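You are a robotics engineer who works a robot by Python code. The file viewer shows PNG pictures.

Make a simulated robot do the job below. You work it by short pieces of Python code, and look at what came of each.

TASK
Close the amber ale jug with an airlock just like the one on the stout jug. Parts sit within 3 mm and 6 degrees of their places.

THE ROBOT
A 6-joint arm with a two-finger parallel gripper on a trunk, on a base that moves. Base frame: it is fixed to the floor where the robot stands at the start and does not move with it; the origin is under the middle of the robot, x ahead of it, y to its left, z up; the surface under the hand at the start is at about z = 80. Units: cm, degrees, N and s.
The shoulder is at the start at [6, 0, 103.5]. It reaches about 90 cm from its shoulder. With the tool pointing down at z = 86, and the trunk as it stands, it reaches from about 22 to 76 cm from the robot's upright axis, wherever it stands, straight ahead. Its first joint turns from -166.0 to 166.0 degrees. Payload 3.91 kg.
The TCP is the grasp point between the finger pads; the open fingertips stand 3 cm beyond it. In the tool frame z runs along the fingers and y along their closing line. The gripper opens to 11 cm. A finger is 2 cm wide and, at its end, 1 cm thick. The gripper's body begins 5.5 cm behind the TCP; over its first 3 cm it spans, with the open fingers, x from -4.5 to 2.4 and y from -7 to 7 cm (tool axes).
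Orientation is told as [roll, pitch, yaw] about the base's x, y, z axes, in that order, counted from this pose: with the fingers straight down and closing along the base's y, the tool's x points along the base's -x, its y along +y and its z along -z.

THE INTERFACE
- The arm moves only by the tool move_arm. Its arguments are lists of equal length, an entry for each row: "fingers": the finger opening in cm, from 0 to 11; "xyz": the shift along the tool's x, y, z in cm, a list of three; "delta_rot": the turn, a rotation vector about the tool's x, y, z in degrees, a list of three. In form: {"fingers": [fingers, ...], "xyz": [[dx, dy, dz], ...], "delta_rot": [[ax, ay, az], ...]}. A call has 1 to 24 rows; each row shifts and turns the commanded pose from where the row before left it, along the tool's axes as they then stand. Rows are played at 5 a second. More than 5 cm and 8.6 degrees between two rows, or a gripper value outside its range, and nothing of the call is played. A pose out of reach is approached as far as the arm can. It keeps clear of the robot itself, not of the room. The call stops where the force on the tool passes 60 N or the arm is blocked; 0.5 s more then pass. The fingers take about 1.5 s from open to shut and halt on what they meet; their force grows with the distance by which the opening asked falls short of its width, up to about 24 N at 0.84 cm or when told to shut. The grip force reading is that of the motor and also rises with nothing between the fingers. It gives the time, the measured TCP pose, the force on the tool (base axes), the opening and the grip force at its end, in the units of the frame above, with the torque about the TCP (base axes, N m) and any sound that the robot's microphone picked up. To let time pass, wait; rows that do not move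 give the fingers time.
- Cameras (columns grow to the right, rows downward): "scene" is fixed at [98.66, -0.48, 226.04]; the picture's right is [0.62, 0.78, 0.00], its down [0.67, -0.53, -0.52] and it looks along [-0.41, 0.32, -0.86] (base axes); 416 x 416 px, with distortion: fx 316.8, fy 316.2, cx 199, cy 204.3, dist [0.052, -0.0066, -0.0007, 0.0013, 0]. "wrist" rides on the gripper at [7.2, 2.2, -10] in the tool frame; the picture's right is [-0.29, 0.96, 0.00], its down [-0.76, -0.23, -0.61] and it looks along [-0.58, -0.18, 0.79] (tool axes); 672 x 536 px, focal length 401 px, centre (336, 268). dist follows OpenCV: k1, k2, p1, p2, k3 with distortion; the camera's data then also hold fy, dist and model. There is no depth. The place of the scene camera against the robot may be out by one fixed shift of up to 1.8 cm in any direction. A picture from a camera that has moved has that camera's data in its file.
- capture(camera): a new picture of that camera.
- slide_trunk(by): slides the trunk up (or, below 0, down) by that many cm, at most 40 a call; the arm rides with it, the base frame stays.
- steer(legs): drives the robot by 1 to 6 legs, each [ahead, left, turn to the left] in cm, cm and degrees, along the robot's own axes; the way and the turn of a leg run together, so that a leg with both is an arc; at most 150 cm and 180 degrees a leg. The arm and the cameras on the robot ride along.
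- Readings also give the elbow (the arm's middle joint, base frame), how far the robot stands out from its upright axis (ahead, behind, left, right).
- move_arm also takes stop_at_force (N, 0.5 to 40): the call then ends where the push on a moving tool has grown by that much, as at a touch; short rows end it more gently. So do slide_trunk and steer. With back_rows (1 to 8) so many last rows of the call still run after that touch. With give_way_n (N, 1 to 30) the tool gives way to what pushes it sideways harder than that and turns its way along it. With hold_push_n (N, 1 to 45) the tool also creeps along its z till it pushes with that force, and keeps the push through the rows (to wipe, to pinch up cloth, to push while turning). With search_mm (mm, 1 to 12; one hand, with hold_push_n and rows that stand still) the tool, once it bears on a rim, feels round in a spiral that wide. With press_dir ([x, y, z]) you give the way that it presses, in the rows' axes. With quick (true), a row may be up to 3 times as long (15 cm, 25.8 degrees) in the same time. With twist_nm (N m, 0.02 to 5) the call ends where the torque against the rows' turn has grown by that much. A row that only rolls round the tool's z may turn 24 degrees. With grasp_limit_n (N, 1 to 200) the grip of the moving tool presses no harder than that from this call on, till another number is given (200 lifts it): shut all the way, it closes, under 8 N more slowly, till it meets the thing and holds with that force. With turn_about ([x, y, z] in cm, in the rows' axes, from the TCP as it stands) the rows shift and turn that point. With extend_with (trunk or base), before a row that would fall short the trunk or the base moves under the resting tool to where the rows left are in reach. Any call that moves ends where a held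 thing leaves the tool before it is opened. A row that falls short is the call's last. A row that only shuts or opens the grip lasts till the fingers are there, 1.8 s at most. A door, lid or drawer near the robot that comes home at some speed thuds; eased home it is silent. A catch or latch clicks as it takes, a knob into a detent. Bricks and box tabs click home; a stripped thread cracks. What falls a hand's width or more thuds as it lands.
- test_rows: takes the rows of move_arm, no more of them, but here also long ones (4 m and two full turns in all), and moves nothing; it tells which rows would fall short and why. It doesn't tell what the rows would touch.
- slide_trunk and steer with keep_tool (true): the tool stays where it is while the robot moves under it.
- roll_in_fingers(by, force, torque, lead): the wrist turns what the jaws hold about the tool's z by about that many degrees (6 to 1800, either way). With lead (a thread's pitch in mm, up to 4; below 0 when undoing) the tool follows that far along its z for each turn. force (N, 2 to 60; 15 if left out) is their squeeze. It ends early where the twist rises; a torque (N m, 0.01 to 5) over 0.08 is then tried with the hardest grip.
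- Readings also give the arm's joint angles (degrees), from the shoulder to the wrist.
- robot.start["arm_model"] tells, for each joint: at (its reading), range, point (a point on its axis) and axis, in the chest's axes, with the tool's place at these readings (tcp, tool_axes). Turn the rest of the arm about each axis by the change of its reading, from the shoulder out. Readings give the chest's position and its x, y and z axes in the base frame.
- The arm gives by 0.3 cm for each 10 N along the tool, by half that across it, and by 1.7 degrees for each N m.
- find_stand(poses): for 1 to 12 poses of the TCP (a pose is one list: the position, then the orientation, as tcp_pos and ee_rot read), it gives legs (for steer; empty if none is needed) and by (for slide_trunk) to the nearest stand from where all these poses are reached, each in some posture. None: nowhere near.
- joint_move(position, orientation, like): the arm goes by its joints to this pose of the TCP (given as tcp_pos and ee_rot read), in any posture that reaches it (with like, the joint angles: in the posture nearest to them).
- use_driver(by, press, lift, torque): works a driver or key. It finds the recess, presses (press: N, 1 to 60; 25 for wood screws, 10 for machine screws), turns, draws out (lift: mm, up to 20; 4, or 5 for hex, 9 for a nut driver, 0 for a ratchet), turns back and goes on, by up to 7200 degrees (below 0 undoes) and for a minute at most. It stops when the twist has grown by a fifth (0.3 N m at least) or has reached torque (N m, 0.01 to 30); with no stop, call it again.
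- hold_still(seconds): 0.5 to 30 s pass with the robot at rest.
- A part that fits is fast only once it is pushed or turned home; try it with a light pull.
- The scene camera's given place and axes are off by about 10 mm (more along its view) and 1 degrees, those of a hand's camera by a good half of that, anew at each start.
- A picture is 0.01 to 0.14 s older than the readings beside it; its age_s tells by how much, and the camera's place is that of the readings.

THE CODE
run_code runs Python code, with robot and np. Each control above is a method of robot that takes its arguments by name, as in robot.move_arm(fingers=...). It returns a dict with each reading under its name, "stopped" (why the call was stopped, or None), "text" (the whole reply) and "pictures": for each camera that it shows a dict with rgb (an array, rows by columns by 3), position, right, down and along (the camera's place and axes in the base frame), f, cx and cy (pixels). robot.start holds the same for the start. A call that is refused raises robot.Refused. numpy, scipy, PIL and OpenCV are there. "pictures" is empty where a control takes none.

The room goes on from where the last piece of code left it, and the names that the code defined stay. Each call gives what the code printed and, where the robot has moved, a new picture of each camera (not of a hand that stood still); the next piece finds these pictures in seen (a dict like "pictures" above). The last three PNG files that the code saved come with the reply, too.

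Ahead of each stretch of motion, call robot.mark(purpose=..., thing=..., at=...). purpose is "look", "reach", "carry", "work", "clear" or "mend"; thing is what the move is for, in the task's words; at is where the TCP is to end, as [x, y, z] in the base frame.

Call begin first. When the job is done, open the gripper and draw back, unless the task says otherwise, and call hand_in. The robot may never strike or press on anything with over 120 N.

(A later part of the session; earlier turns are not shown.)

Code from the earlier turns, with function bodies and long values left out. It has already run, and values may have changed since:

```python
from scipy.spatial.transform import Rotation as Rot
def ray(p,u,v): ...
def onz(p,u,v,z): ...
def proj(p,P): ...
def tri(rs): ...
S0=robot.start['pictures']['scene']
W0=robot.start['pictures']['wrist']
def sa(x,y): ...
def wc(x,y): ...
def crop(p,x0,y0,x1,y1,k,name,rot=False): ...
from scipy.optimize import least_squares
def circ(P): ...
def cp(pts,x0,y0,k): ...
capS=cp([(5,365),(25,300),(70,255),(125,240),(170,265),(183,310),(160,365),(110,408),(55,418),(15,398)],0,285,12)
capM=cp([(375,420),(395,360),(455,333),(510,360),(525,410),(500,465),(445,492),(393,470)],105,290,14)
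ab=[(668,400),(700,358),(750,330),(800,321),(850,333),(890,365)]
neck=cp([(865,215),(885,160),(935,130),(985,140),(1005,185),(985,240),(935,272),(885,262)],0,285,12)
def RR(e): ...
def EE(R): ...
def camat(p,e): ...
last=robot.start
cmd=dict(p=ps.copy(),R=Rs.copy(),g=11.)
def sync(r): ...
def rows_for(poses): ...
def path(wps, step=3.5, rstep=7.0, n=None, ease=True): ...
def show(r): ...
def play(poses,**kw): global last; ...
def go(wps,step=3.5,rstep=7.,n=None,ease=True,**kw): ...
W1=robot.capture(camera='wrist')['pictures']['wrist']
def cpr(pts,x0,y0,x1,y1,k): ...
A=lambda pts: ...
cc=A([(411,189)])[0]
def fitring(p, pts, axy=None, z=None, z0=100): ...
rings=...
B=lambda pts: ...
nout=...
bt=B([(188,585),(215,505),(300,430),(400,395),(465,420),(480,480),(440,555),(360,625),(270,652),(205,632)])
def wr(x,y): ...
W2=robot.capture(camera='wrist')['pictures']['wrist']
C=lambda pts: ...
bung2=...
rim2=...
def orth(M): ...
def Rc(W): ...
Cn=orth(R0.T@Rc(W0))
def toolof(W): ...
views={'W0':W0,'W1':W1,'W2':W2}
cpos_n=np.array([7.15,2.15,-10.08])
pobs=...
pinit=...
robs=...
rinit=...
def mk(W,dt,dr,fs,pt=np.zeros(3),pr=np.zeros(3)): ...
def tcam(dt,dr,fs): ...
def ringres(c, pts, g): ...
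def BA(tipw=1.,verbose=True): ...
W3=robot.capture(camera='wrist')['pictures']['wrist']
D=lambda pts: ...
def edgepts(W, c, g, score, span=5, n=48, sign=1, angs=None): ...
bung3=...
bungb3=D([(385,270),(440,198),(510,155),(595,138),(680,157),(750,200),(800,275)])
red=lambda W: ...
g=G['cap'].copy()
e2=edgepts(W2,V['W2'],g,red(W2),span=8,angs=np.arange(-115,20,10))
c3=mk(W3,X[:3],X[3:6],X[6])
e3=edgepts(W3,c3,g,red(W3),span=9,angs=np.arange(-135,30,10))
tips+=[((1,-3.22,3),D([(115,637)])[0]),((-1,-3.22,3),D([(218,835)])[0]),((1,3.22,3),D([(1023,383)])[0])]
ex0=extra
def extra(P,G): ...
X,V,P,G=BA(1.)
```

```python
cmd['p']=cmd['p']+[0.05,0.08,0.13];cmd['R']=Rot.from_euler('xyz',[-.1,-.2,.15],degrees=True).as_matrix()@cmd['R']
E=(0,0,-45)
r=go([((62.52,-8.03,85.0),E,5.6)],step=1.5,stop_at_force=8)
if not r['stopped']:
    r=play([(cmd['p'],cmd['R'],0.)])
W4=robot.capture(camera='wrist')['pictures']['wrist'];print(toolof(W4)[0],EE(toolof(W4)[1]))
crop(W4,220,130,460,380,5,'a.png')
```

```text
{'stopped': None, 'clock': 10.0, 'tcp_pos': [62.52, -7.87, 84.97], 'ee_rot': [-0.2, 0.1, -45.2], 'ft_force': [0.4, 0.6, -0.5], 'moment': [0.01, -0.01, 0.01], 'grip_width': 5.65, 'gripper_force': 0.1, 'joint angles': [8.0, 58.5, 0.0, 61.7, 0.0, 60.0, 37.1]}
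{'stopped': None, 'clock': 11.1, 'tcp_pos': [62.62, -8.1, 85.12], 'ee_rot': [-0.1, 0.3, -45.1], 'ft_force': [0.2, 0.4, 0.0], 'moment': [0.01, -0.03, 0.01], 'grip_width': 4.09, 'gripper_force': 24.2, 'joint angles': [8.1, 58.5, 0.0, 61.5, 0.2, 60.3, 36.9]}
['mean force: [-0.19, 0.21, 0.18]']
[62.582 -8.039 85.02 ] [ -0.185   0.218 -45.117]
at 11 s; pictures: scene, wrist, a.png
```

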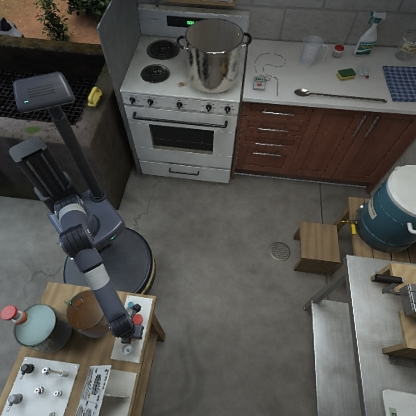

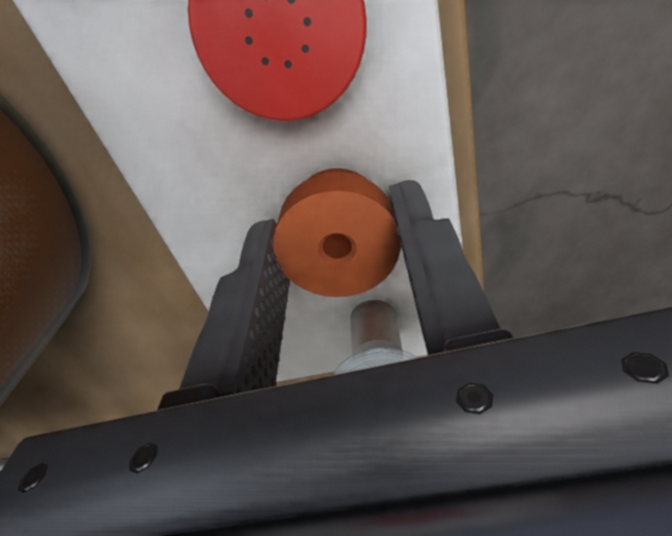

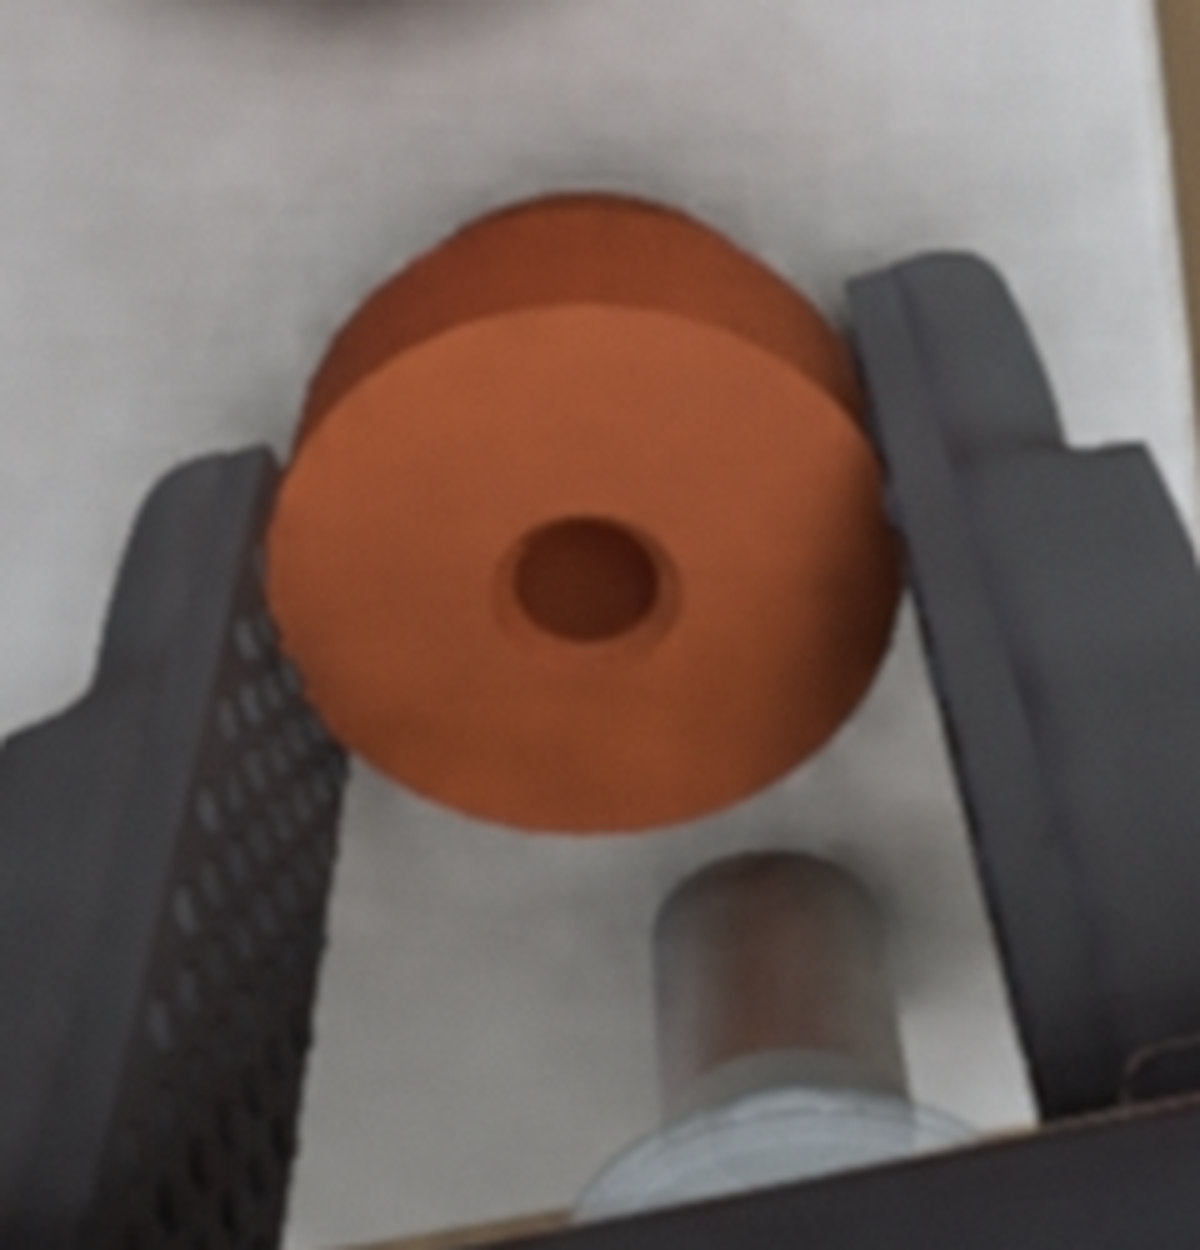

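```python
D4=lambda pts:cp(pts,220,130,5)
bung4=D4([(267,560),(300,445),(400,355),(490,315),(590,302),(700,318),(800,370),(865,435),(895,620),(840,720),(730,803),(590,835),(450,807),(350,742),(290,665)])
TC=tcam(X[:3],X[3:6],X[6])
def fitG(c,pts,g0,fix={}):
    g0=np.array(g0,float)
    for k,v in fix.items(): g0[k]=v
    fr=[i for i in range(4) if i not in fix]
    def f(x):
        g=g0.copy();g[fr]=x;return ringres(c,pts,g)
    s=least_squares(f,g0[fr],loss='soft_l1');g=g0.copy();g[fr]=s.x;return g,np.std(s.fun)
print('bung in tool',fitG(TC,bung4,(0,0,1.7,2.1),{3:2.1}),fitG(TC,bung4,(0,0,1.7,2.1),{1:0}))
print('hole',fitG(TC,D4([(515,580),(540,530),(590,515),(635,535),(657,580),(635,628),(585,643),(535,625)]),(0,0,1.9,.5),{2:1.9}))
robot.mark(purpose='carry',thing='bung',at=[46.83,-16.42,111.1])
r=go([((62.5,-8.0,92),E,0),((60,-8.5,106),E,0),((55,-11.8,117.5),E,0),((49.3,-15.6,118),E,0)],step=3.8)
W5=robot.capture(camera='wrist')['pictures']['wrist'];print(toolof(W5)[0],EE(toolof(W5)[1]))
crop(W5,200,60,440,310,5,'a.png')
```

```text
bung in tool (array([-0.079, -0.054,  1.561,  2.1  ]), np.float64(0.39097852648920556)) (array([0.099, 0.   , 1.283, 2.047]), np.float64(0.39097852589485665))
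hole (array([-0.215, -0.091,  1.9  ,  0.504]), np.float64(0.4129020819259318))
{'stopped': 'stopped in row 8: the held thing left the tool; the commanded pose is now the measured one', 'clock': 13.0, 'tcp_pos': [61.03, -8.4, 102.9], 'ee_rot': [0.0, 0.4, -45.2], 'ft_force': [0.2, -1.2, -0.5], 'moment': [0.04, 0.01, 0.02], 'grip_width': 0.02, 'gripper_force': 19.0, 'joint angles': [8.8, 43.6, 0.0, 55.7, 0.1, 80.9, 36.3]}
['heard: thud', 'stopped in row 8: the held thing left the tool; the commanded pose is now the measured one']
[ 60.964  -8.585 102.881] [ -0.169   0.287 -45.22 ]
at 13 s; pictures: scene, wrist, a.png
```

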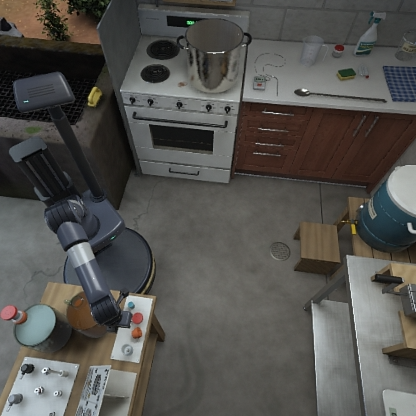

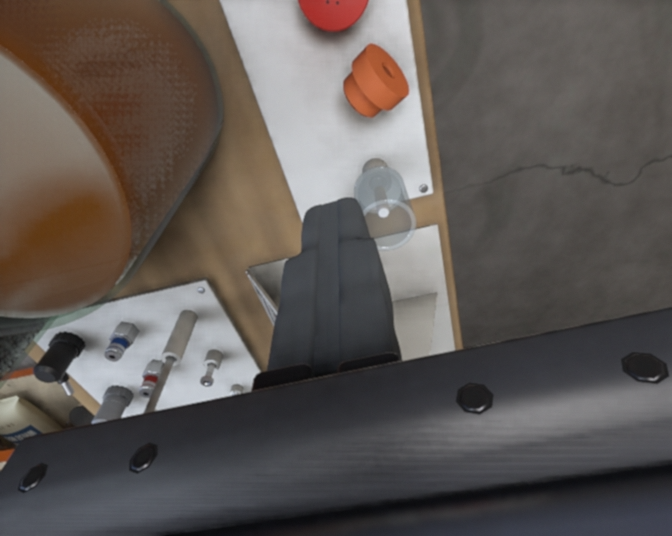

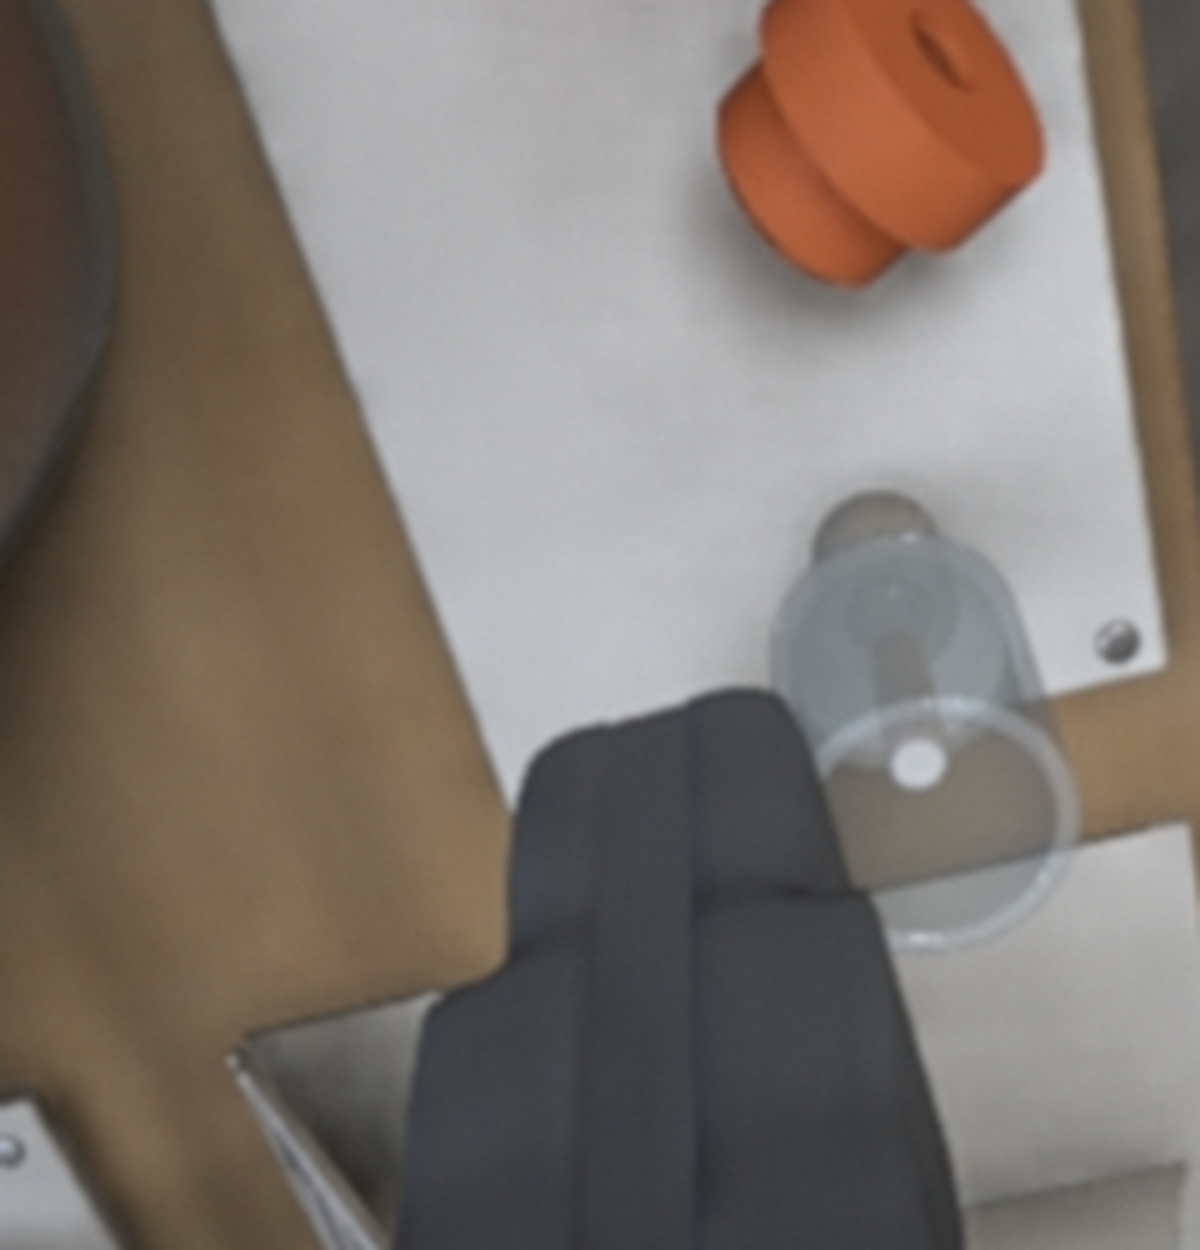

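```python
W6=robot.capture(camera='wrist')['pictures']['wrist'];S6=robot.capture(camera='scene')['pictures']['scene']
print(toolof(W6)[0],EE(toolof(W6)[1]))
print(np.abs(W6['rgb'].astype(int)-W5['rgb'])[30:130,330:420].mean())
crop(W6,320,25,440,135,10,'a.png');crop(S6,105,290,160,365,14,'b.png')
print(last['text'])
```

```text
[ 60.964  -8.585 102.881] [ -0.169   0.287 -45.22 ]
0.9134074074074074
clock: 13.0
tcp_pos: [61.03, -8.4, 102.9]
ee_rot: [0.0, 0.4, -45.2]
ft_force: [0.2, -1.2, -0.5]
moment: [0.04, 0.01, 0.02]
grip_width: 0.02
gripper_force: 19.0
joint angles: [8.8, 43.6, 0.0, 55.7, 0.1, 80.9, 36.3]
elbow: [28.52, -3.51, 132.0]
joints allow a turn about the tool's z of: [130.0, -200.0]
trunk travel left (down, up): [-47.5, 11.5]
robot x, y, heading: [0.11, -0.13, 0.3]
stands out: [66.7, 29.6, 29.6, 29.6]
chest position: [0.09, 0.05, 103.41]
chest axes: [[1.0, 0.0, -0.001], [0.0, 1.0, -0.0003], [0.001, 0.0003, 1.0]]
heard: thud
stopped in row 8: the held thing left the tool; the commanded pose is now the measured one
at 13 s; pictures: a.png, b.png
```

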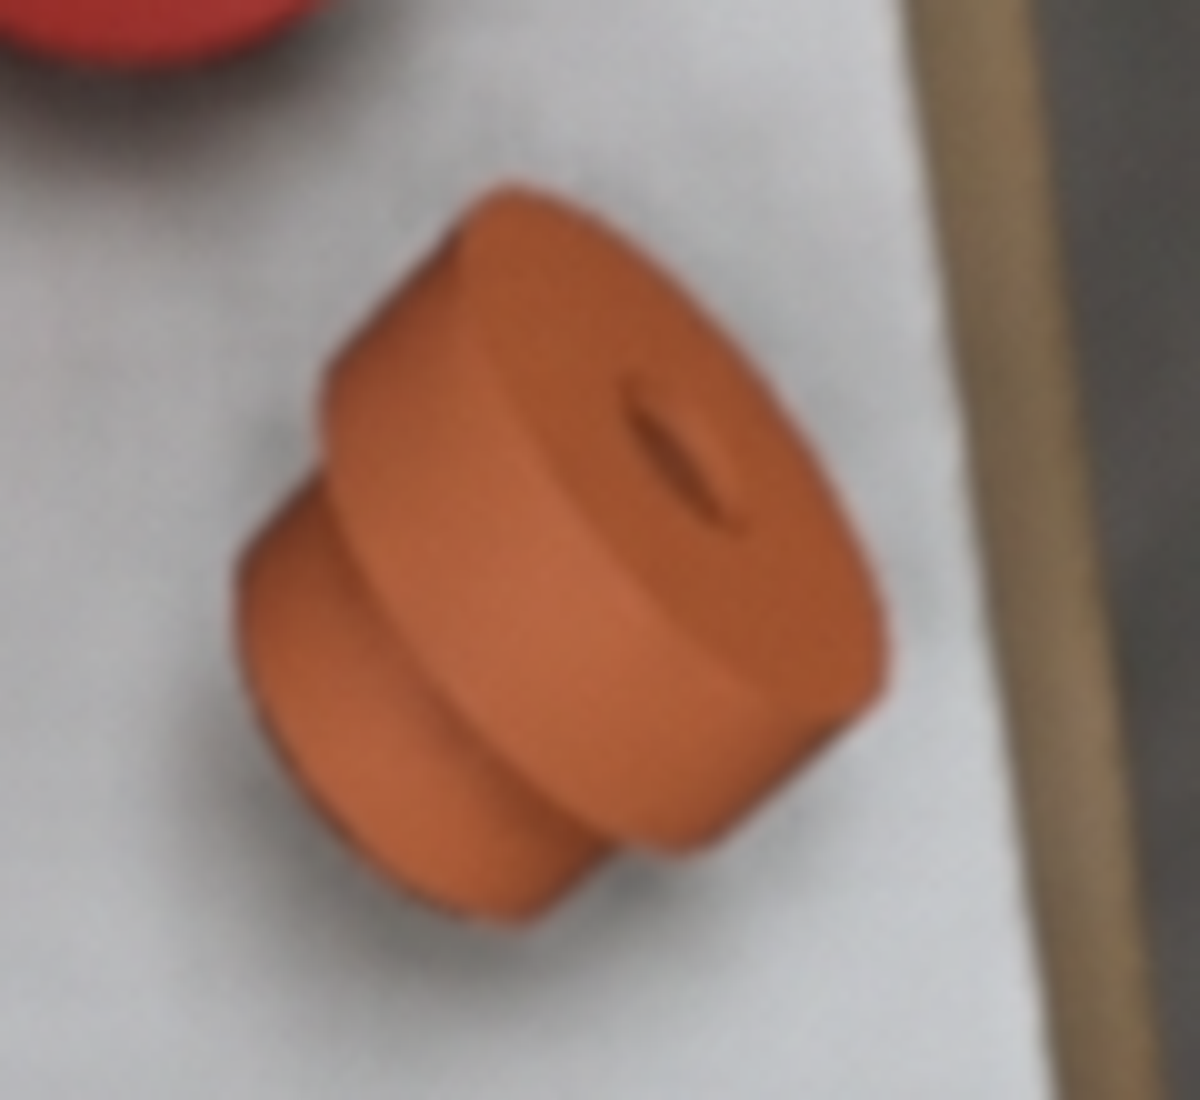

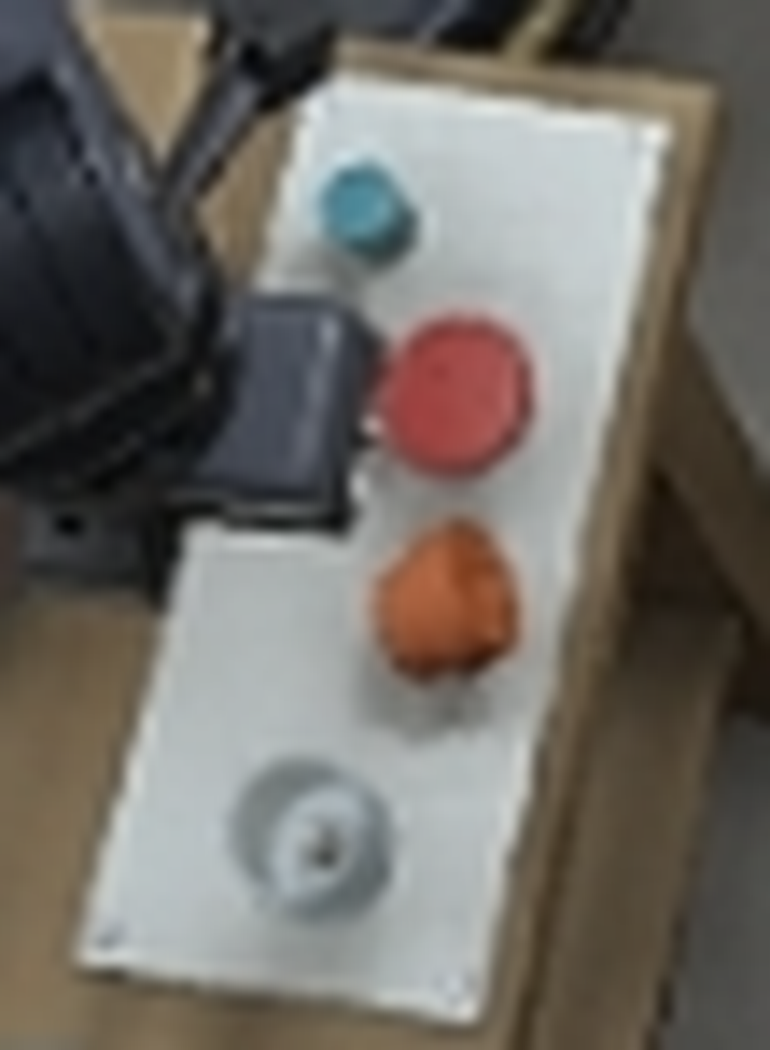

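```python
def cam(W): return mk(W,X[:3],X[3:6],X[6])
c6=cam(W6);F=lambda pts:cp(pts,320,25,10)
def ring3(c,pts,ctr,ax,r):
    ax=ax/np.linalg.norm(ax);u=np.cross(ax,[.3,.2,.9]);u/=np.linalg.norm(u);v=np.cross(ax,u)
    th=np.linspace(0,2*np.pi,241);Q=proj(c,ctr+r*(np.outer(np.cos(th),u)+np.outer(np.sin(th),v)))
    a=Q[:-1];d=Q[1:]-a;pts=np.array(pts);m=(a+Q[1:])/2
    i=np.argmin(((pts[:,None]-m[None])**2).sum(2),1);w=pts-a[i]
    return (w[:,0]*d[i,1]-w[:,1]*d[i,0])/np.linalg.norm(d[i],axis=1)
topP=F([(462,240),(480,195),(515,180),(600,225),(700,310),(790,415),(860,545),(890,655),(880,700),(830,720),(760,690),(650,605),(550,470),(480,335)])
botP=F([(322,400),(328,470),(365,570),(440,690),(530,785),(615,843),(680,857)])
plugP=F([(236,580),(240,660),(280,760),(350,850),(430,905),(510,930)])
def axv(az,el): return np.array([np.cos(np.radians(el))*np.cos(np.radians(az)),np.cos(np.radians(el))*np.sin(np.radians(az)),np.sin(np.radians(el))])
def f(x):
    a=axv(x[3],x[4]);c=x[:3]
    low=c[2]-x[5]*a[2]-2.1*np.cos(np.radians(x[4]))
    low2=c[2]-x[6]*a[2]-x[7]*np.cos(np.radians(x[4]))
    return np.r_[ring3(c6,topP,c,a,2.1),ring3(c6,botP,c-x[5]*a,a,2.1),ring3(c6,plugP,c-x[6]*a,a,x[7]),(x[5]-1.45)/.15,(low-80.2)/.3,(low-low2)/.1]
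s=least_squares(f,[63.5,-5,82.5,70,20,1.45,3,1.55]);print(s.x,np.std(s.fun),s.fun[-3:]);bx=s.x
print(np.sqrt(np.diag(np.linalg.inv(s.jac.T@s.jac)))*.5)
print('table edge',onz(c6,*F([(1030,5)])[0],80),onz(c6,*F([(1165,1090)])[0],80))
print('cap',circ([onz(V['S'],*q,82.2) for q in cp([(378,402),(398,342),(458,315),(513,342),(527,392),(502,447),(447,474),(396,452)],105,290,14)]),circ([onz(V['S'],*q,82.2) for q in capM]))
```

```text
[63.084 -5.244 82.594 74.669 17.538  1.428  2.91   1.59 ] 0.3332354903278107 [-0.145 -0.131 -0.394]
[0.024 0.016 0.119 0.408 0.363 0.021 0.035 0.032]
table edge [64.161 -1.974 80.   ] [69.461 -7.67  80.   ]
cap (array([57.874, -3.112]), np.float64(2.3105029449045196), np.float64(0.037610542418335134)) (array([58.273, -3.461]), np.float64(2.309582852329323), np.float64(0.037826575624199325))
at 13 s; pictures: none, as the robot has not moved
```

```python
def onx(c,u,v,x):
    o,d=ray(c,u,v);return o+d*(x-o[0])/d[0]
G5=lambda pts:cp(pts,200,60,5)
for q in [(605,722),(693,700),(535,765),(780,700),(507,965),(430,1015),(850,885),(872,897),(395,1245),(962,1245)]:
    print(q,onx(TC,*G5([q])[0],0.95),onx(TC,*G5([q])[0],0.3))
a=axv(bx[3],bx[4]);fc=bx[:3]-a*bx[5]/2;print(a,fc)
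capc=np.array([57.87,-3.05])
def grasp_pose(th,rho,s):
    R=Rot.from_rotvec(a*np.radians(rho)).as_matrix()@RR((0,-th,bx[3]-180));return fc-(3-s)*R[:,2],R
def box(x,y,z,n=9): return np.array(np.meshgrid(np.linspace(*x,n),np.linspace(*y,n),np.linspace(*z,25))).reshape(3,-1).T
def handpts(w):
    L=[]
    for sg in(1,-1):
        L+=[box((-1,1),(sg*w/2,sg*(w/2+1)),(1.2,3)),box((-1,1),(sg*w/2,sg*(w/2+1.6)),(-5.5,1.2))]
    return np.vstack(L+[box((-4.5,2.4),(-7,7),(-8.5,-5.5),15)])
def dcyl(Q,c,r,z0,z1):
    dr=np.linalg.norm(Q[:,:2]-c,axis=1)-r;dz=np.maximum(Q[:,2]-z1,z0-Q[:,2])
    return np.min(np.where((dr>0)&(dz>0),np.hypot(dr,dz),np.maximum(dr,dz)))
for th in(42,48,54,60):
  for rho in(-8,0,8):
    p,R=grasp_pose(th,rho,1.0);Q=handpts(5.0)@R.T+p
    print(th,rho,EE(R).round(1),'mat',(Q[:,2].min()-80.15).round(2),'cap',dcyl(Q,capc,2.3,80,82.25).round(2),'body',dcyl(Q,[66.9,-12.6],2,80,89.5).round(2),'float',dcyl(Q,[52,-2.5],1.3,80,85).round(2))
```

```text
(605, 722) [ 0.95  -0.316  2.942] [ 0.3   -0.574  4.281]
(693, 700) [0.95  0.321 2.903] [0.3   0.132 4.238]
(535, 765) [ 0.95  -0.809  2.593] [ 0.3   -1.12   3.895]
(780, 700) [0.95  0.925 2.552] [0.3   0.801 3.849]
(507, 965) [ 0.95  -0.837  0.187] [ 0.3   -1.151  1.23 ]
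(430, 1015) [ 0.95  -1.287 -0.13 ] [ 0.3   -1.649  0.879]
(850, 885) [0.95  1.231 0.094] [0.3   1.14  1.128]
(872, 897) [ 0.95   1.345 -0.085] [0.3   1.265 0.929]
(395, 1245) [ 0.95  -1.264 -2.1  ] [ 0.3   -1.624 -1.303]
(962, 1245) [ 0.95   1.517 -3.001] [ 0.3    1.456 -2.301]
[0.252 0.92  0.301] [62.904 -5.901 82.378]
42 -8 [  10.2  -41.4 -114.5] mat 0.36 cap -0.49 body 2.44 float 5.01
42 0 [   0.   -42.  -105.3] mat 0.82 cap -0.16 body 2.52 float 5.84
42 8 [-10.2 -41.4 -96.1] mat 0.36 cap -0.1 body 2.65 float 6.03
48 -8 [  11.3  -47.3 -116.1] mat 0.36 cap -0.62 body 2.45 float 5.2
48 0 [   0.   -48.  -105.3] mat 0.82 cap -0.17 body 2.52 float 5.91
48 8 [-11.3 -47.3 -94.6] mat 0.36 cap -0.11 body 2.64 float 6.01
54 -8 [  12.8  -53.2 -118. ] mat 0.38 cap -0.66 body 2.47 float 5.41
54 0 [   0.   -54.  -105.3] mat 0.83 cap -0.21 body 2.54 float 6.01
54 8 [-12.8 -53.2 -92.6] mat 0.38 cap -0.1 body 2.64 float 5.99
60 -8 [  14.9  -59.  -120.6] mat 0.41 cap -0.66 body 2.5 float 5.65
60 0 [   0.   -60.  -105.3] mat 0.86 cap -0.34 body 2.56 float 6.01
60 8 [-14.9 -59.  -90. ] mat 0.41 cap -0.12 body 2.66 float 5.97
at 13 s; pictures: none, as the robot has not moved
```

```python
p,R=grasp_pose(52,4,1.0);pre=p-6*R[:,2];print(p,EE(R),pre)
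sync(last);pp,RRr=toolof(W6);cmd['p']=(cmd['p']+pp)/2;cmd['g']=0.
ps_=path([((pre[0]-.6,pre[1]-1,96),(0,-35,-85),4),(pre,EE(R),4.9)])
t=robot.test_rows(**rows_for(ps_));print(len(ps_),t['text'])
if 'every row is in reach' in t['text']:
    robot.mark(purpose='mend',thing='bung',at=[float(v) for v in p])
    r=play(ps_)
    W7=robot.capture(camera='wrist')['pictures']['wrist'];print(toolof(W7)[0],EE(toolof(W7)[1]))
    crop(W7,150,80,450,320,4,'a.png')
```

```text
[63.367 -4.393 83.608] [ -6.174 -51.798 -99.264] [64.759  0.129 87.297]
14 every row is in reach
{'stopped': None, 'clock': 16.4, 'tcp_pos': [64.87, 0.16, 87.3], 'ee_rot': [-5.8, -51.9, -99.8], 'ft_force': [-0.4, 0.0, 0.7], 'moment': [-0.01, -0.02, 0.0], 'grip_width': 4.92, 'gripper_force': 0.0, 'joint angles': [-13.8, 77.6, 0.0, 32.5, -43.3, 99.8, 120.8]}
[64.879  0.123 87.07 ] [ -5.882 -52.061 -99.756]
at 16 s; pictures: scene, wrist, a.png
```

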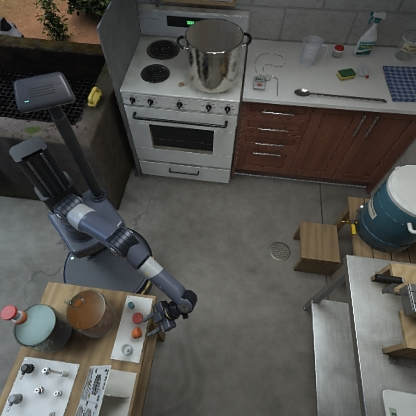

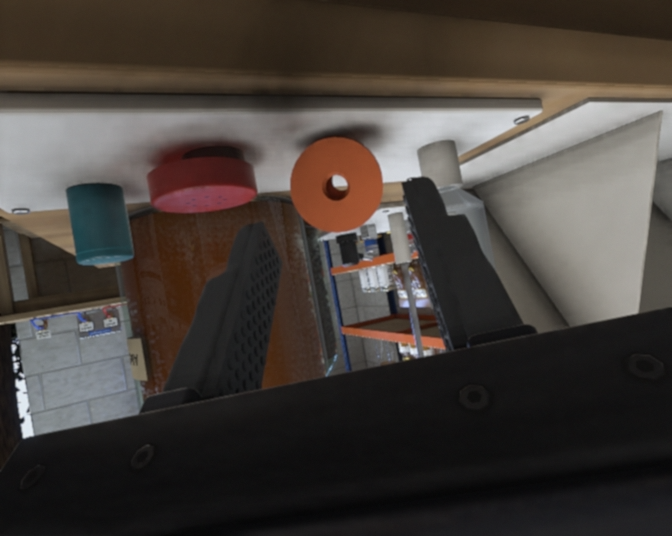

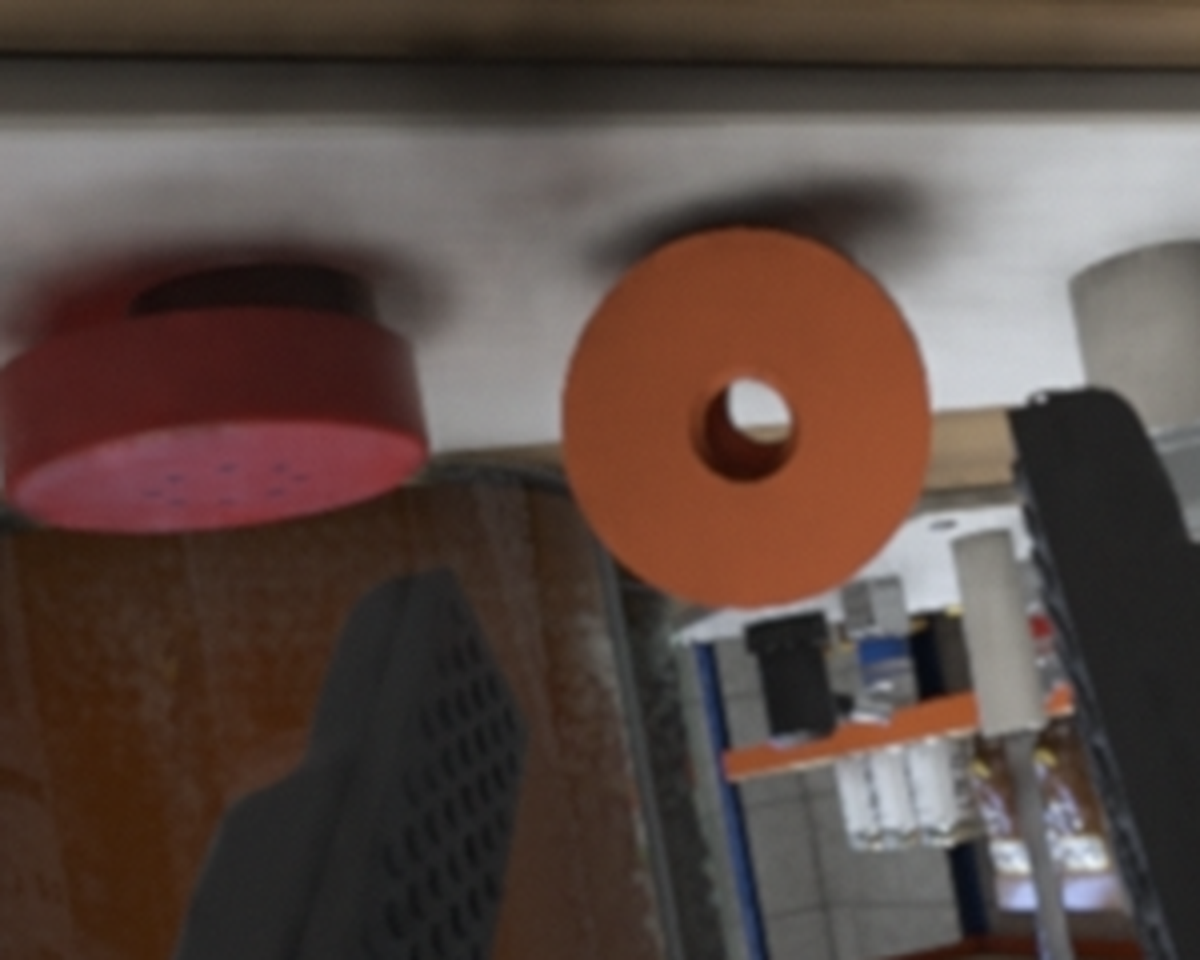

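```python
c7=cam(W7);H=lambda pts:cp(pts,150,80,4)
top7=H([(562,415),(578,335),(630,268),(745,225),(850,262),(910,330),(932,420),(912,500),(850,578),(750,609),(650,580),(585,510)])
def f2(x): return np.r_[f(x[:8])[:-3],(x[5]-1.45)/.15,ring3(c7,top7,x[:3],axv(x[3],x[4]),2.1),f(x[:8])[-1]]
s=least_squares(f2,bx);print(s.x,np.std(s.fun));print(ring3(c7,top7,s.x[:3],axv(*s.x[3:5]),2.1),ring3(c7,top7,bx[:3],axv(*bx[3:5]),2.1))
bx2=s.x
crop(W7,0,85,280,280,5,'a.png');crop(W7,400,85,560,260,6,'b.png')
capt7=H([(10,497),(60,465),(150,438),(280,421),(380,425),(425,448),(380,490),(280,520),(160,533),(50,522)])
capb7=H([(5,365),(60,337),(150,315),(260,306),(350,315),(408,340)])
gc,e=fitG(c7,capt7,(57.9,-3,82.2,2.3),{3:2.3});print(gc,e)
print(fitG(c7,capb7,gc,{0:gc[0],1:gc[1]}),fitG(c7,H([(135,305),(170,283),(230,268),(300,265),(350,275),(372,295)]),gc-[0,0,2,.8],{0:gc[0],1:gc[1]}))
print(proj(c7,[P['s3'],P['m3'],P['stand']]))
```

```text
[63.052 -5.226 83.095 74.609 17.085  1.379  2.829  1.59 ] 0.7035008184937929
[ 1.861  1.403  1.214  0.142  0.519  0.104 -0.063  0.543 -0.106  0.327  0.913  1.4  ] [  1.669   6.034  10.325  11.646   8.371   2.928  -2.536  -6.039 -10.07  -10.643  -8.255  -4.023]
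[57.426 -3.36  82.58   2.3  ] 0.6516468053334995
(array([57.426, -3.36 , 81.363,  2.321]), np.float64(0.24599368357459894)) (array([57.426, -3.36 , 80.99 ,  2.306]), np.float64(2.914927115547803))
[[526.238 109.496]
 [549.881  98.212]
 [595.916  91.859]]
at 16 s; pictures: a.png, b.png
```

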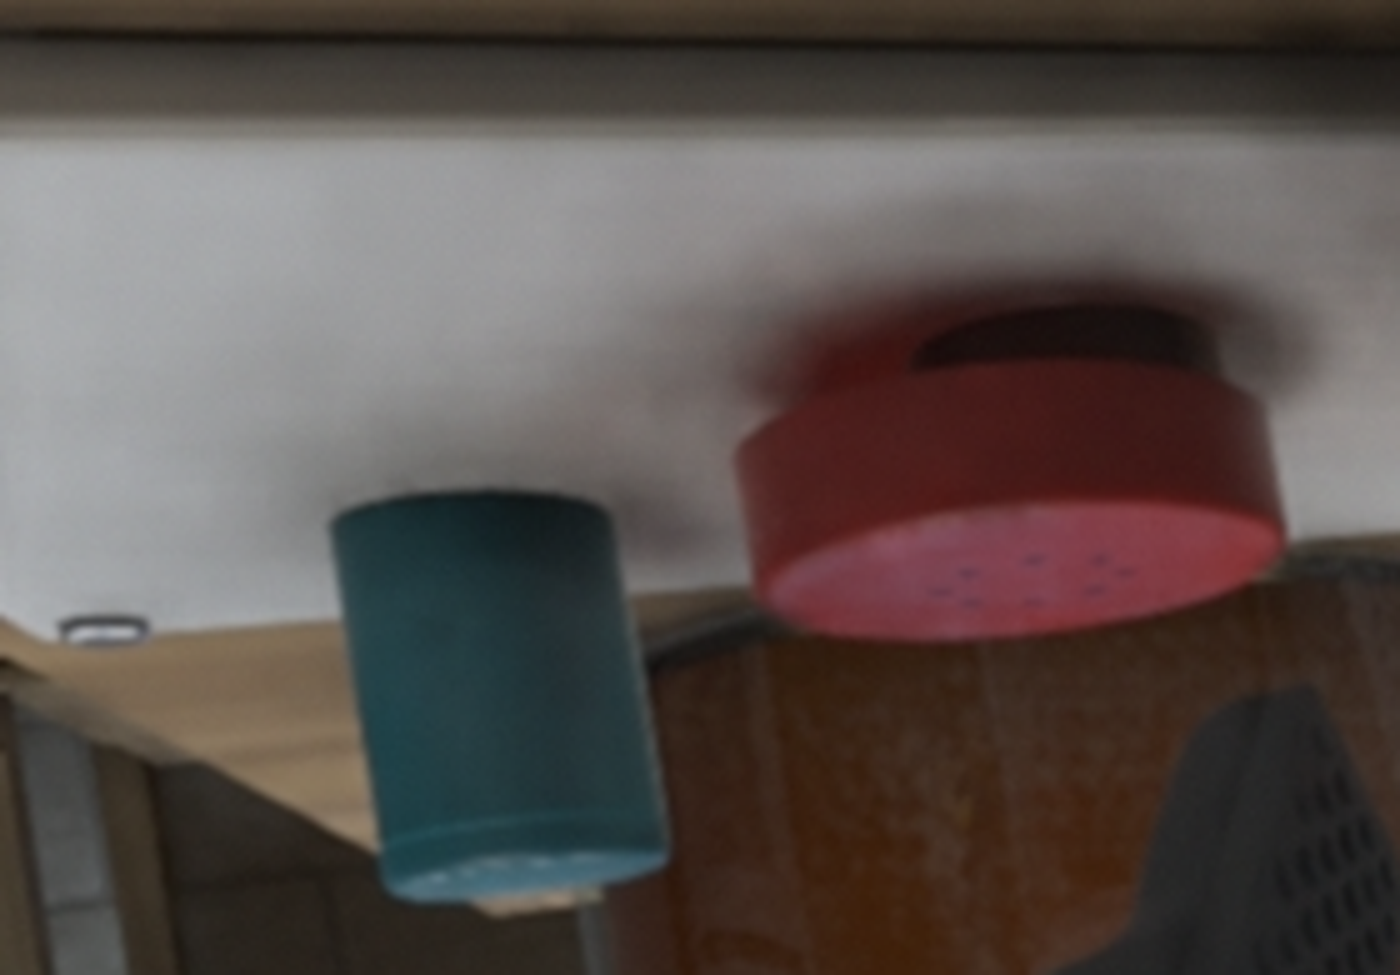

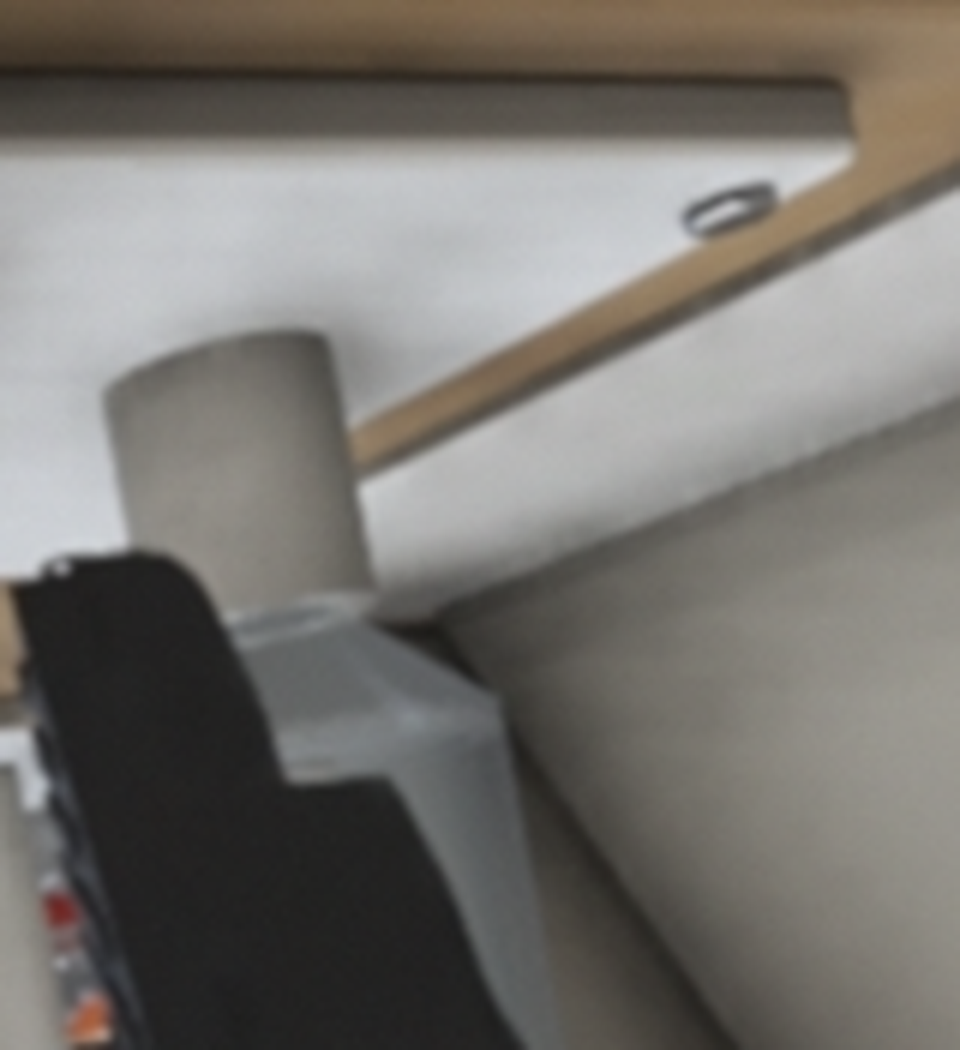

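```python
views['W6']=W6;views['W7']=W7
J=lambda pts:cp(pts,400,85,6);K=lambda pts:cp(pts,0,85,5)
pobs['s3']+=[('W7',J([(731,213)])[0]),('W6',G5([(1117,640)])[0])]
pobs['m3']+=[('W7',J([(857,152)])[0]),('W6',G5([(1166,665)])[0])]
pobs['stand']+=[('W6',G5([(1187,821)])[0])]
pobs['screw']+=[('W6',G5([(5,1150)])[0])]
pobs['tube']+=[('W6',G5([(917,763)])[0])]
robs['rim']+=[('W6',G5([(830,745),(880,708),(945,697),(1010,712),(1060,755),(1080,820),(1060,885),(1000,935),(930,951)]))]
robs['socket']+=[('W7',J([(107,392),(150,367),(210,342),(270,330),(320,334)]))]
class TR(list): pass
rr_old=ringres
def ringres(c,pts,g):
    if isinstance(pts,TR): return ring3(c,pts,np.array(g[:3]),axv(74.6,17.3),g[3])
    return rr_old(c,pts,g)
robs['bung2']=[('W6',TR(topP)),('W7',TR(top7))];rinit['bung2']=(63.05,-5.2,83,2.1)
cap6=F([(15,35),(70,60),(140,68),(210,58),(270,35)])
robs['cap2']=[('W7',capt7),('W6',cap6),('S',cp([(378,402),(398,342),(458,315),(513,342),(527,392),(502,447),(447,474),(396,452)],105,290,14))];rinit['cap2']=(57.7,-3.2,82.5,2.3)
robs['cap2b']=[('W7',capb7)];rinit['cap2b']=(57.7,-3.2,81.3,2.3)
robs['flb']=[('W7',K([(333,522),(375,502),(430,491),(490,488),(560,496),(607,515)]))];rinit['flb']=(52,-2.5,80.5,1.25)
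robs['flt']=[('W7',K([(386,890),(430,868),(520,853),(600,849),(666,858),(620,882),(520,900),(430,904)])),('S',cp([(320,205),(335,172),(365,162),(395,185),(385,228),(350,243),(328,230)],105,290,14))];rinit['flt']=(52,-2.5,84,1.25)
ex1=extra
def extra(P,G): return ex1(P,G)+[(G['bung2'][3]-G['bung'][3])/.02,(G['cap2'][3]-G['cap'][3])/.02,(G['cap2'][2]-G['cap'][2])/.05,*((G['cap2b']-G['cap2'])[[0,1,3]]/.02),*((G['flt']-G['flb'])[[0,1,3]]/.02),(G['flb'][2]-P['m3'][2])/.05]
X,V,P,G=BA(1.);TC=tcam(X[:3],X[3:6],X[6])
print(X[15:15+36].reshape(-1,6))
```

```text
cost 110.88441352086615 324
mount [-0.108 -0.107  0.349 -0.406  0.631  0.115 -0.001] [0.054 0.041 0.132 0.132 0.141 0.13  0.004] scene [-0.188 -0.796 -1.286  0.341  0.48  -0.237] tip [-0.05  -0.315]
screw [ 57.478 -31.918  80.746] [0.097 0.104 0.151]
mc [ 57.605 -30.529  80.492] [0.126 0.106 0.131]
stand [ 74.734 -14.408  80.199] [0.102 0.088 0.152]
m3 [ 72.282 -11.899  80.576] [0.072 0.074 0.1  ]
m4 [ 63.677 -20.172  80.515] [0.075 0.128 0.15 ]
capc [58.2   -3.371 82.759] [0.061 0.063 0.105]
stoutc [ 39.512 -34.029 116.8  ] [0.114 0.122 0.136]
cardb [ 60.838 -27.766  80.38 ] [0.178 0.121 0.271]
s3 [ 71.217 -11.833  80.791] [0.069 0.074 0.101]
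s4 [ 63.621 -18.957  80.784] [0.098 0.271 0.335]
tube [ 66.718 -12.464  87.996] [0.059 0.069 0.124]
rim [ 66.731 -12.455  89.828   1.939] [0.055 0.064 0.122 0.014]
bung [62.403 -7.951 83.747  2.086] [0.054 0.063 0.141 0.015]
neck [ 46.697 -16.331 108.164   2.177] [0.121 0.054 0.148 0.019]
abase [ 46.657 -16.375  80.32    7.867] [0.173 0.089 0.338 0.126]
sbungtop [ 39.522 -34.031 109.656   2.082] [0.117 0.127 0.168 0.027]
sbungbot [ 39.524 -34.032 108.233   2.078] [0.113 0.123 0.163 0.027]
scap [ 39.511 -34.015 116.785   2.285] [0.115 0.122 0.134 0.023]
cap [58.175 -3.324 82.759  2.26 ] [0.057 0.053 0.101 0.018]
bungb [62.405 -7.956 82.326  2.064] [0.056 0.065 0.159 0.023]
socket [ 66.723 -12.436  80.726   1.091] [0.058 0.069 0.098 0.025]
bodyb [ 66.721 -12.479  84.446   1.932] [0.058 0.069 0.125 0.019]
bung2 [63.124 -5.166 83.155  2.085] [0.051 0.055 0.091 0.013]
cap2 [57.777 -2.911 82.774  2.263] [0.075 0.066 0.092 0.019]
cap2b [57.778 -2.912 81.573  2.263] [0.076 0.069 0.092 0.026]
flb [52.041 -1.831 80.427  1.381] [0.187 0.147 0.112 0.084]
flt [52.038 -1.834 84.468  1.38 ] [0.187 0.146 0.102 0.081]
[[ 0.043 -0.039  0.025 -0.082 -0.173 -0.111]
 [-0.024  0.028 -0.007  0.132  0.089  0.02 ]
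 [-0.009  0.008 -0.047  0.023  0.03   0.015]
 [-0.117 -0.032  0.046 -0.021  0.084 -0.047]
 [ 0.051  0.017  0.018  0.007 -0.102 -0.003]
 [ 0.03   0.018 -0.032  0.092  0.089  0.103]]
at 16 s; pictures: none, as the robot has not moved
```

```python
import inspect
def BA(tipw=1.,verbose=True,only=None):
    vn=list(views);pn=list(pobs);rn=list(robs)
    def un(x):
        i=15;V={}
        for n in vn: V[n]=mk(views[n],x[:3],x[3:6],x[6],x[i:i+3],x[i+3:i+6]);i+=6
        M=Rot.from_rotvec(np.radians(x[10:13])).as_matrix()@Rc(S0);V['S']=dict(S0,position=S0['position']+x[7:10],right=M[:,0],down=M[:,1],along=M[:,2])
        j=i;P={};G={}
        for n in pn:P[n]=x[i:i+3];i+=3
        for n in rn:G[n]=x[i:i+4];i+=4
        return V,P,G,j
    def res(x):
        V,P,G,j=un(x)
        r=[*(x[:3]/.35),*(x[3:6]/.4),x[6]/.005,*(x[7:10]/1.),*(x[10:13]/.7),x[13]/.1,x[14]/.3]
        r+=list((x[15:j].reshape(-1,6)/[.06,.06,.06,.12,.12,.12]).ravel())
        tc=tcam(x[:3],x[3:6],x[6])
        for T,q in tips: r+=list(tipw*(proj(tc,[T[0]*(1+x[13]),T[1],T[2]+x[14]])[0]-q)/1.5)
        for n in pn:
            for v,q in pobs[n]: r+=list((proj(V[v],P[n])[0]-q)/(.5 if v=='S' else .7))
        for n in rn:
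            for v,q in robs[n]: r+=list(ringres(V[v],q,G[n])/(.7 if v=='S' else .8))
        return np.array(r+extra(P,G))
    x0=np.r_[X[:15],np.zeros(6*len(vn)),np.concatenate([P.get(n,pinit[n]) for n in pn]),np.concatenate([G.get(n,rinit[n]) for n in rn])]
    s=least_squares(res,x0,loss='soft_l1',f_scale=2,max_nfev=30);V_,P_,G_,j=un(s.x)
    sd=np.sqrt(np.diag(np.linalg.inv(s.jac.T@s.jac)))
    if verbose:
        print('cost',s.cost,len(s.fun)-len(x0));print('mount',s.x[:7],sd[:7],'scene',s.x[7:13],'tip',s.x[13:15])
        _,Ps,Gs,_=un(sd)
        for n in P_:
            if only is None or n in only: print(n,P_[n],Ps[n])
        for n in G_:
            if only is None or n in only: print(n,G_[n],Gs[n])
    return s.x,V_,P_,G_
X,V,P,G=BA(1.);TC=tcam(X[:3],X[3:6],X[6])
print('first grip',fitG(TC,bung4,(0,0,1.7,2.1),{3:G['bung'][3]}))
```

```text
cost 106.30214376400248 324
mount [-0.125 -0.103  0.136 -0.399  0.651  0.135 -0.001] [0.054 0.041 0.138 0.13  0.138 0.129 0.004] scene [-0.088 -0.752 -0.942  0.323  0.491 -0.254] tip [-0.052 -0.553]
screw [ 57.471 -31.949  80.898] [0.097 0.104 0.154]
mc [ 57.615 -30.564  80.613] [0.125 0.105 0.132]
stand [ 74.774 -14.427  80.332] [0.102 0.088 0.154]
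m3 [ 72.339 -11.922  80.683] [0.072 0.074 0.102]
m4 [ 63.69 -20.21  80.64] [0.075 0.128 0.151]
capc [58.202 -3.362 82.875] [0.062 0.063 0.107]
stoutc [ 39.478 -34.059 116.977] [0.113 0.121 0.14 ]
cardb [ 60.844 -27.797  80.518] [0.179 0.121 0.273]
s3 [ 71.27  -11.859  80.897] [0.07  0.074 0.103]
s4 [ 63.634 -18.986  80.919] [0.098 0.272 0.337]
tube [ 66.74  -12.477  88.154] [0.059 0.069 0.127]
rim [ 66.754 -12.47   89.987   1.944] [0.055 0.064 0.126 0.014]
bung [62.419 -7.96  83.877  2.094] [0.054 0.063 0.144 0.015]
neck [ 46.689 -16.324 108.326   2.182] [0.12  0.054 0.151 0.019]
abase [ 46.652 -16.381  80.459   7.869] [0.172 0.089 0.338 0.125]
sbungtop [ 39.488 -34.061 109.819   2.089] [0.116 0.127 0.17  0.027]
sbungbot [ 39.49  -34.062 108.392   2.085] [0.113 0.122 0.165 0.027]
scap [ 39.476 -34.046 116.962   2.293] [0.114 0.121 0.138 0.023]
cap [58.176 -3.314 82.874  2.271] [0.057 0.052 0.104 0.018]
bungb [62.422 -7.964 82.452  2.072] [0.056 0.065 0.161 0.023]
socket [ 66.754 -12.461  80.833   1.094] [0.059 0.069 0.101 0.025]
bodyb [ 66.747 -12.497  84.586   1.937] [0.058 0.069 0.128 0.019]
bung2 [63.137 -5.158 83.274  2.096] [0.051 0.055 0.094 0.013]
cap2 [57.757 -2.892 82.889  2.278] [0.075 0.067 0.094 0.019]
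cap2b [57.758 -2.892 81.68   2.278] [0.076 0.069 0.095 0.026]
flb [52.018 -1.798 80.537  1.389] [0.187 0.145 0.113 0.084]
flt [52.015 -1.801 84.597  1.387] [0.187 0.145 0.105 0.081]
first grip (array([-0.047, -0.049,  1.098,  2.094]), np.float64(0.38294694768906035))
at 16 s; pictures: none, as the robot has not moved
```

```python
a=axv(74.6,17.3);fc=G['bung2'][:3]-0.71*a;capc=G['cap2'][:2]
pc,Rcur=toolof(W7);dv=X[15+30:15+36];pc=pc+dv[:3];Rcur=Rot.from_rotvec(np.radians(dv[3:])).as_matrix()@Rcur
print('true now',pc,EE(Rcur),'cmd',cmd['p'],EE(cmd['R']))
cmd['p']=0.7*pc+0.3*cmd['p'];cmd['R']=orth(0.7*Rcur+0.3*cmd['R'])
p,R=grasp_pose(52,4,1.75)
def handpts(w):
    L=[]
    for sg in(1,-1):
        L+=[box((-1,1),(sg*w/2,sg*(w/2+1)),(0.4,2.6)),box((-1,1),(sg*w/2,sg*(w/2+1.6)),(-5.5,.4))]
    return np.vstack(L+[box((-4.5,2.4),(-7,7),(-8.5,-5.5),15)])
Q=handpts(4.8)@R.T+p
print(p,EE(R),'mat',(Q[:,2].min()-80.7).round(2),'cap',dcyl(Q,capc,2.28,80,82.9).round(2))
ps_=path([(p-3.5*R[:,2],EE(R),4.8),(p,EE(R),4.8)],step=1.2)
r=play(ps_,stop_at_force=5)
W8=robot.capture(camera='wrist')['pictures']['wrist'];print(toolof(W8)[0],EE(toolof(W8)[1]))
crop(W8,150,110,470,370,4,'a.png')
```

```text
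true now [64.916  0.099 87.043] [ -6.062 -52.002 -99.517] cmd [64.759  0.129 87.297] [ -6.174 -51.798 -99.264]
[63.247 -4.87  83.832] [ -6.182 -51.793 -99.275] mat 0.52 cap 0.1
{'stopped': None, 'clock': 19.4, 'tcp_pos': [63.33, -4.88, 83.93], 'ee_rot': [-5.8, -51.8, -99.7], 'ft_force': [-0.4, -0.9, -0.4], 'moment': [0.02, 0.02, 0.02], 'grip_width': 4.92, 'gripper_force': 0.0, 'joint angles': [-9.7, 76.0, 0.0, 42.2, -44.8, 91.2, 123.6]}
[63.244 -4.943 83.852] [ -5.826 -51.844 -99.724]
at 19 s; pictures: scene, wrist, a.png
```

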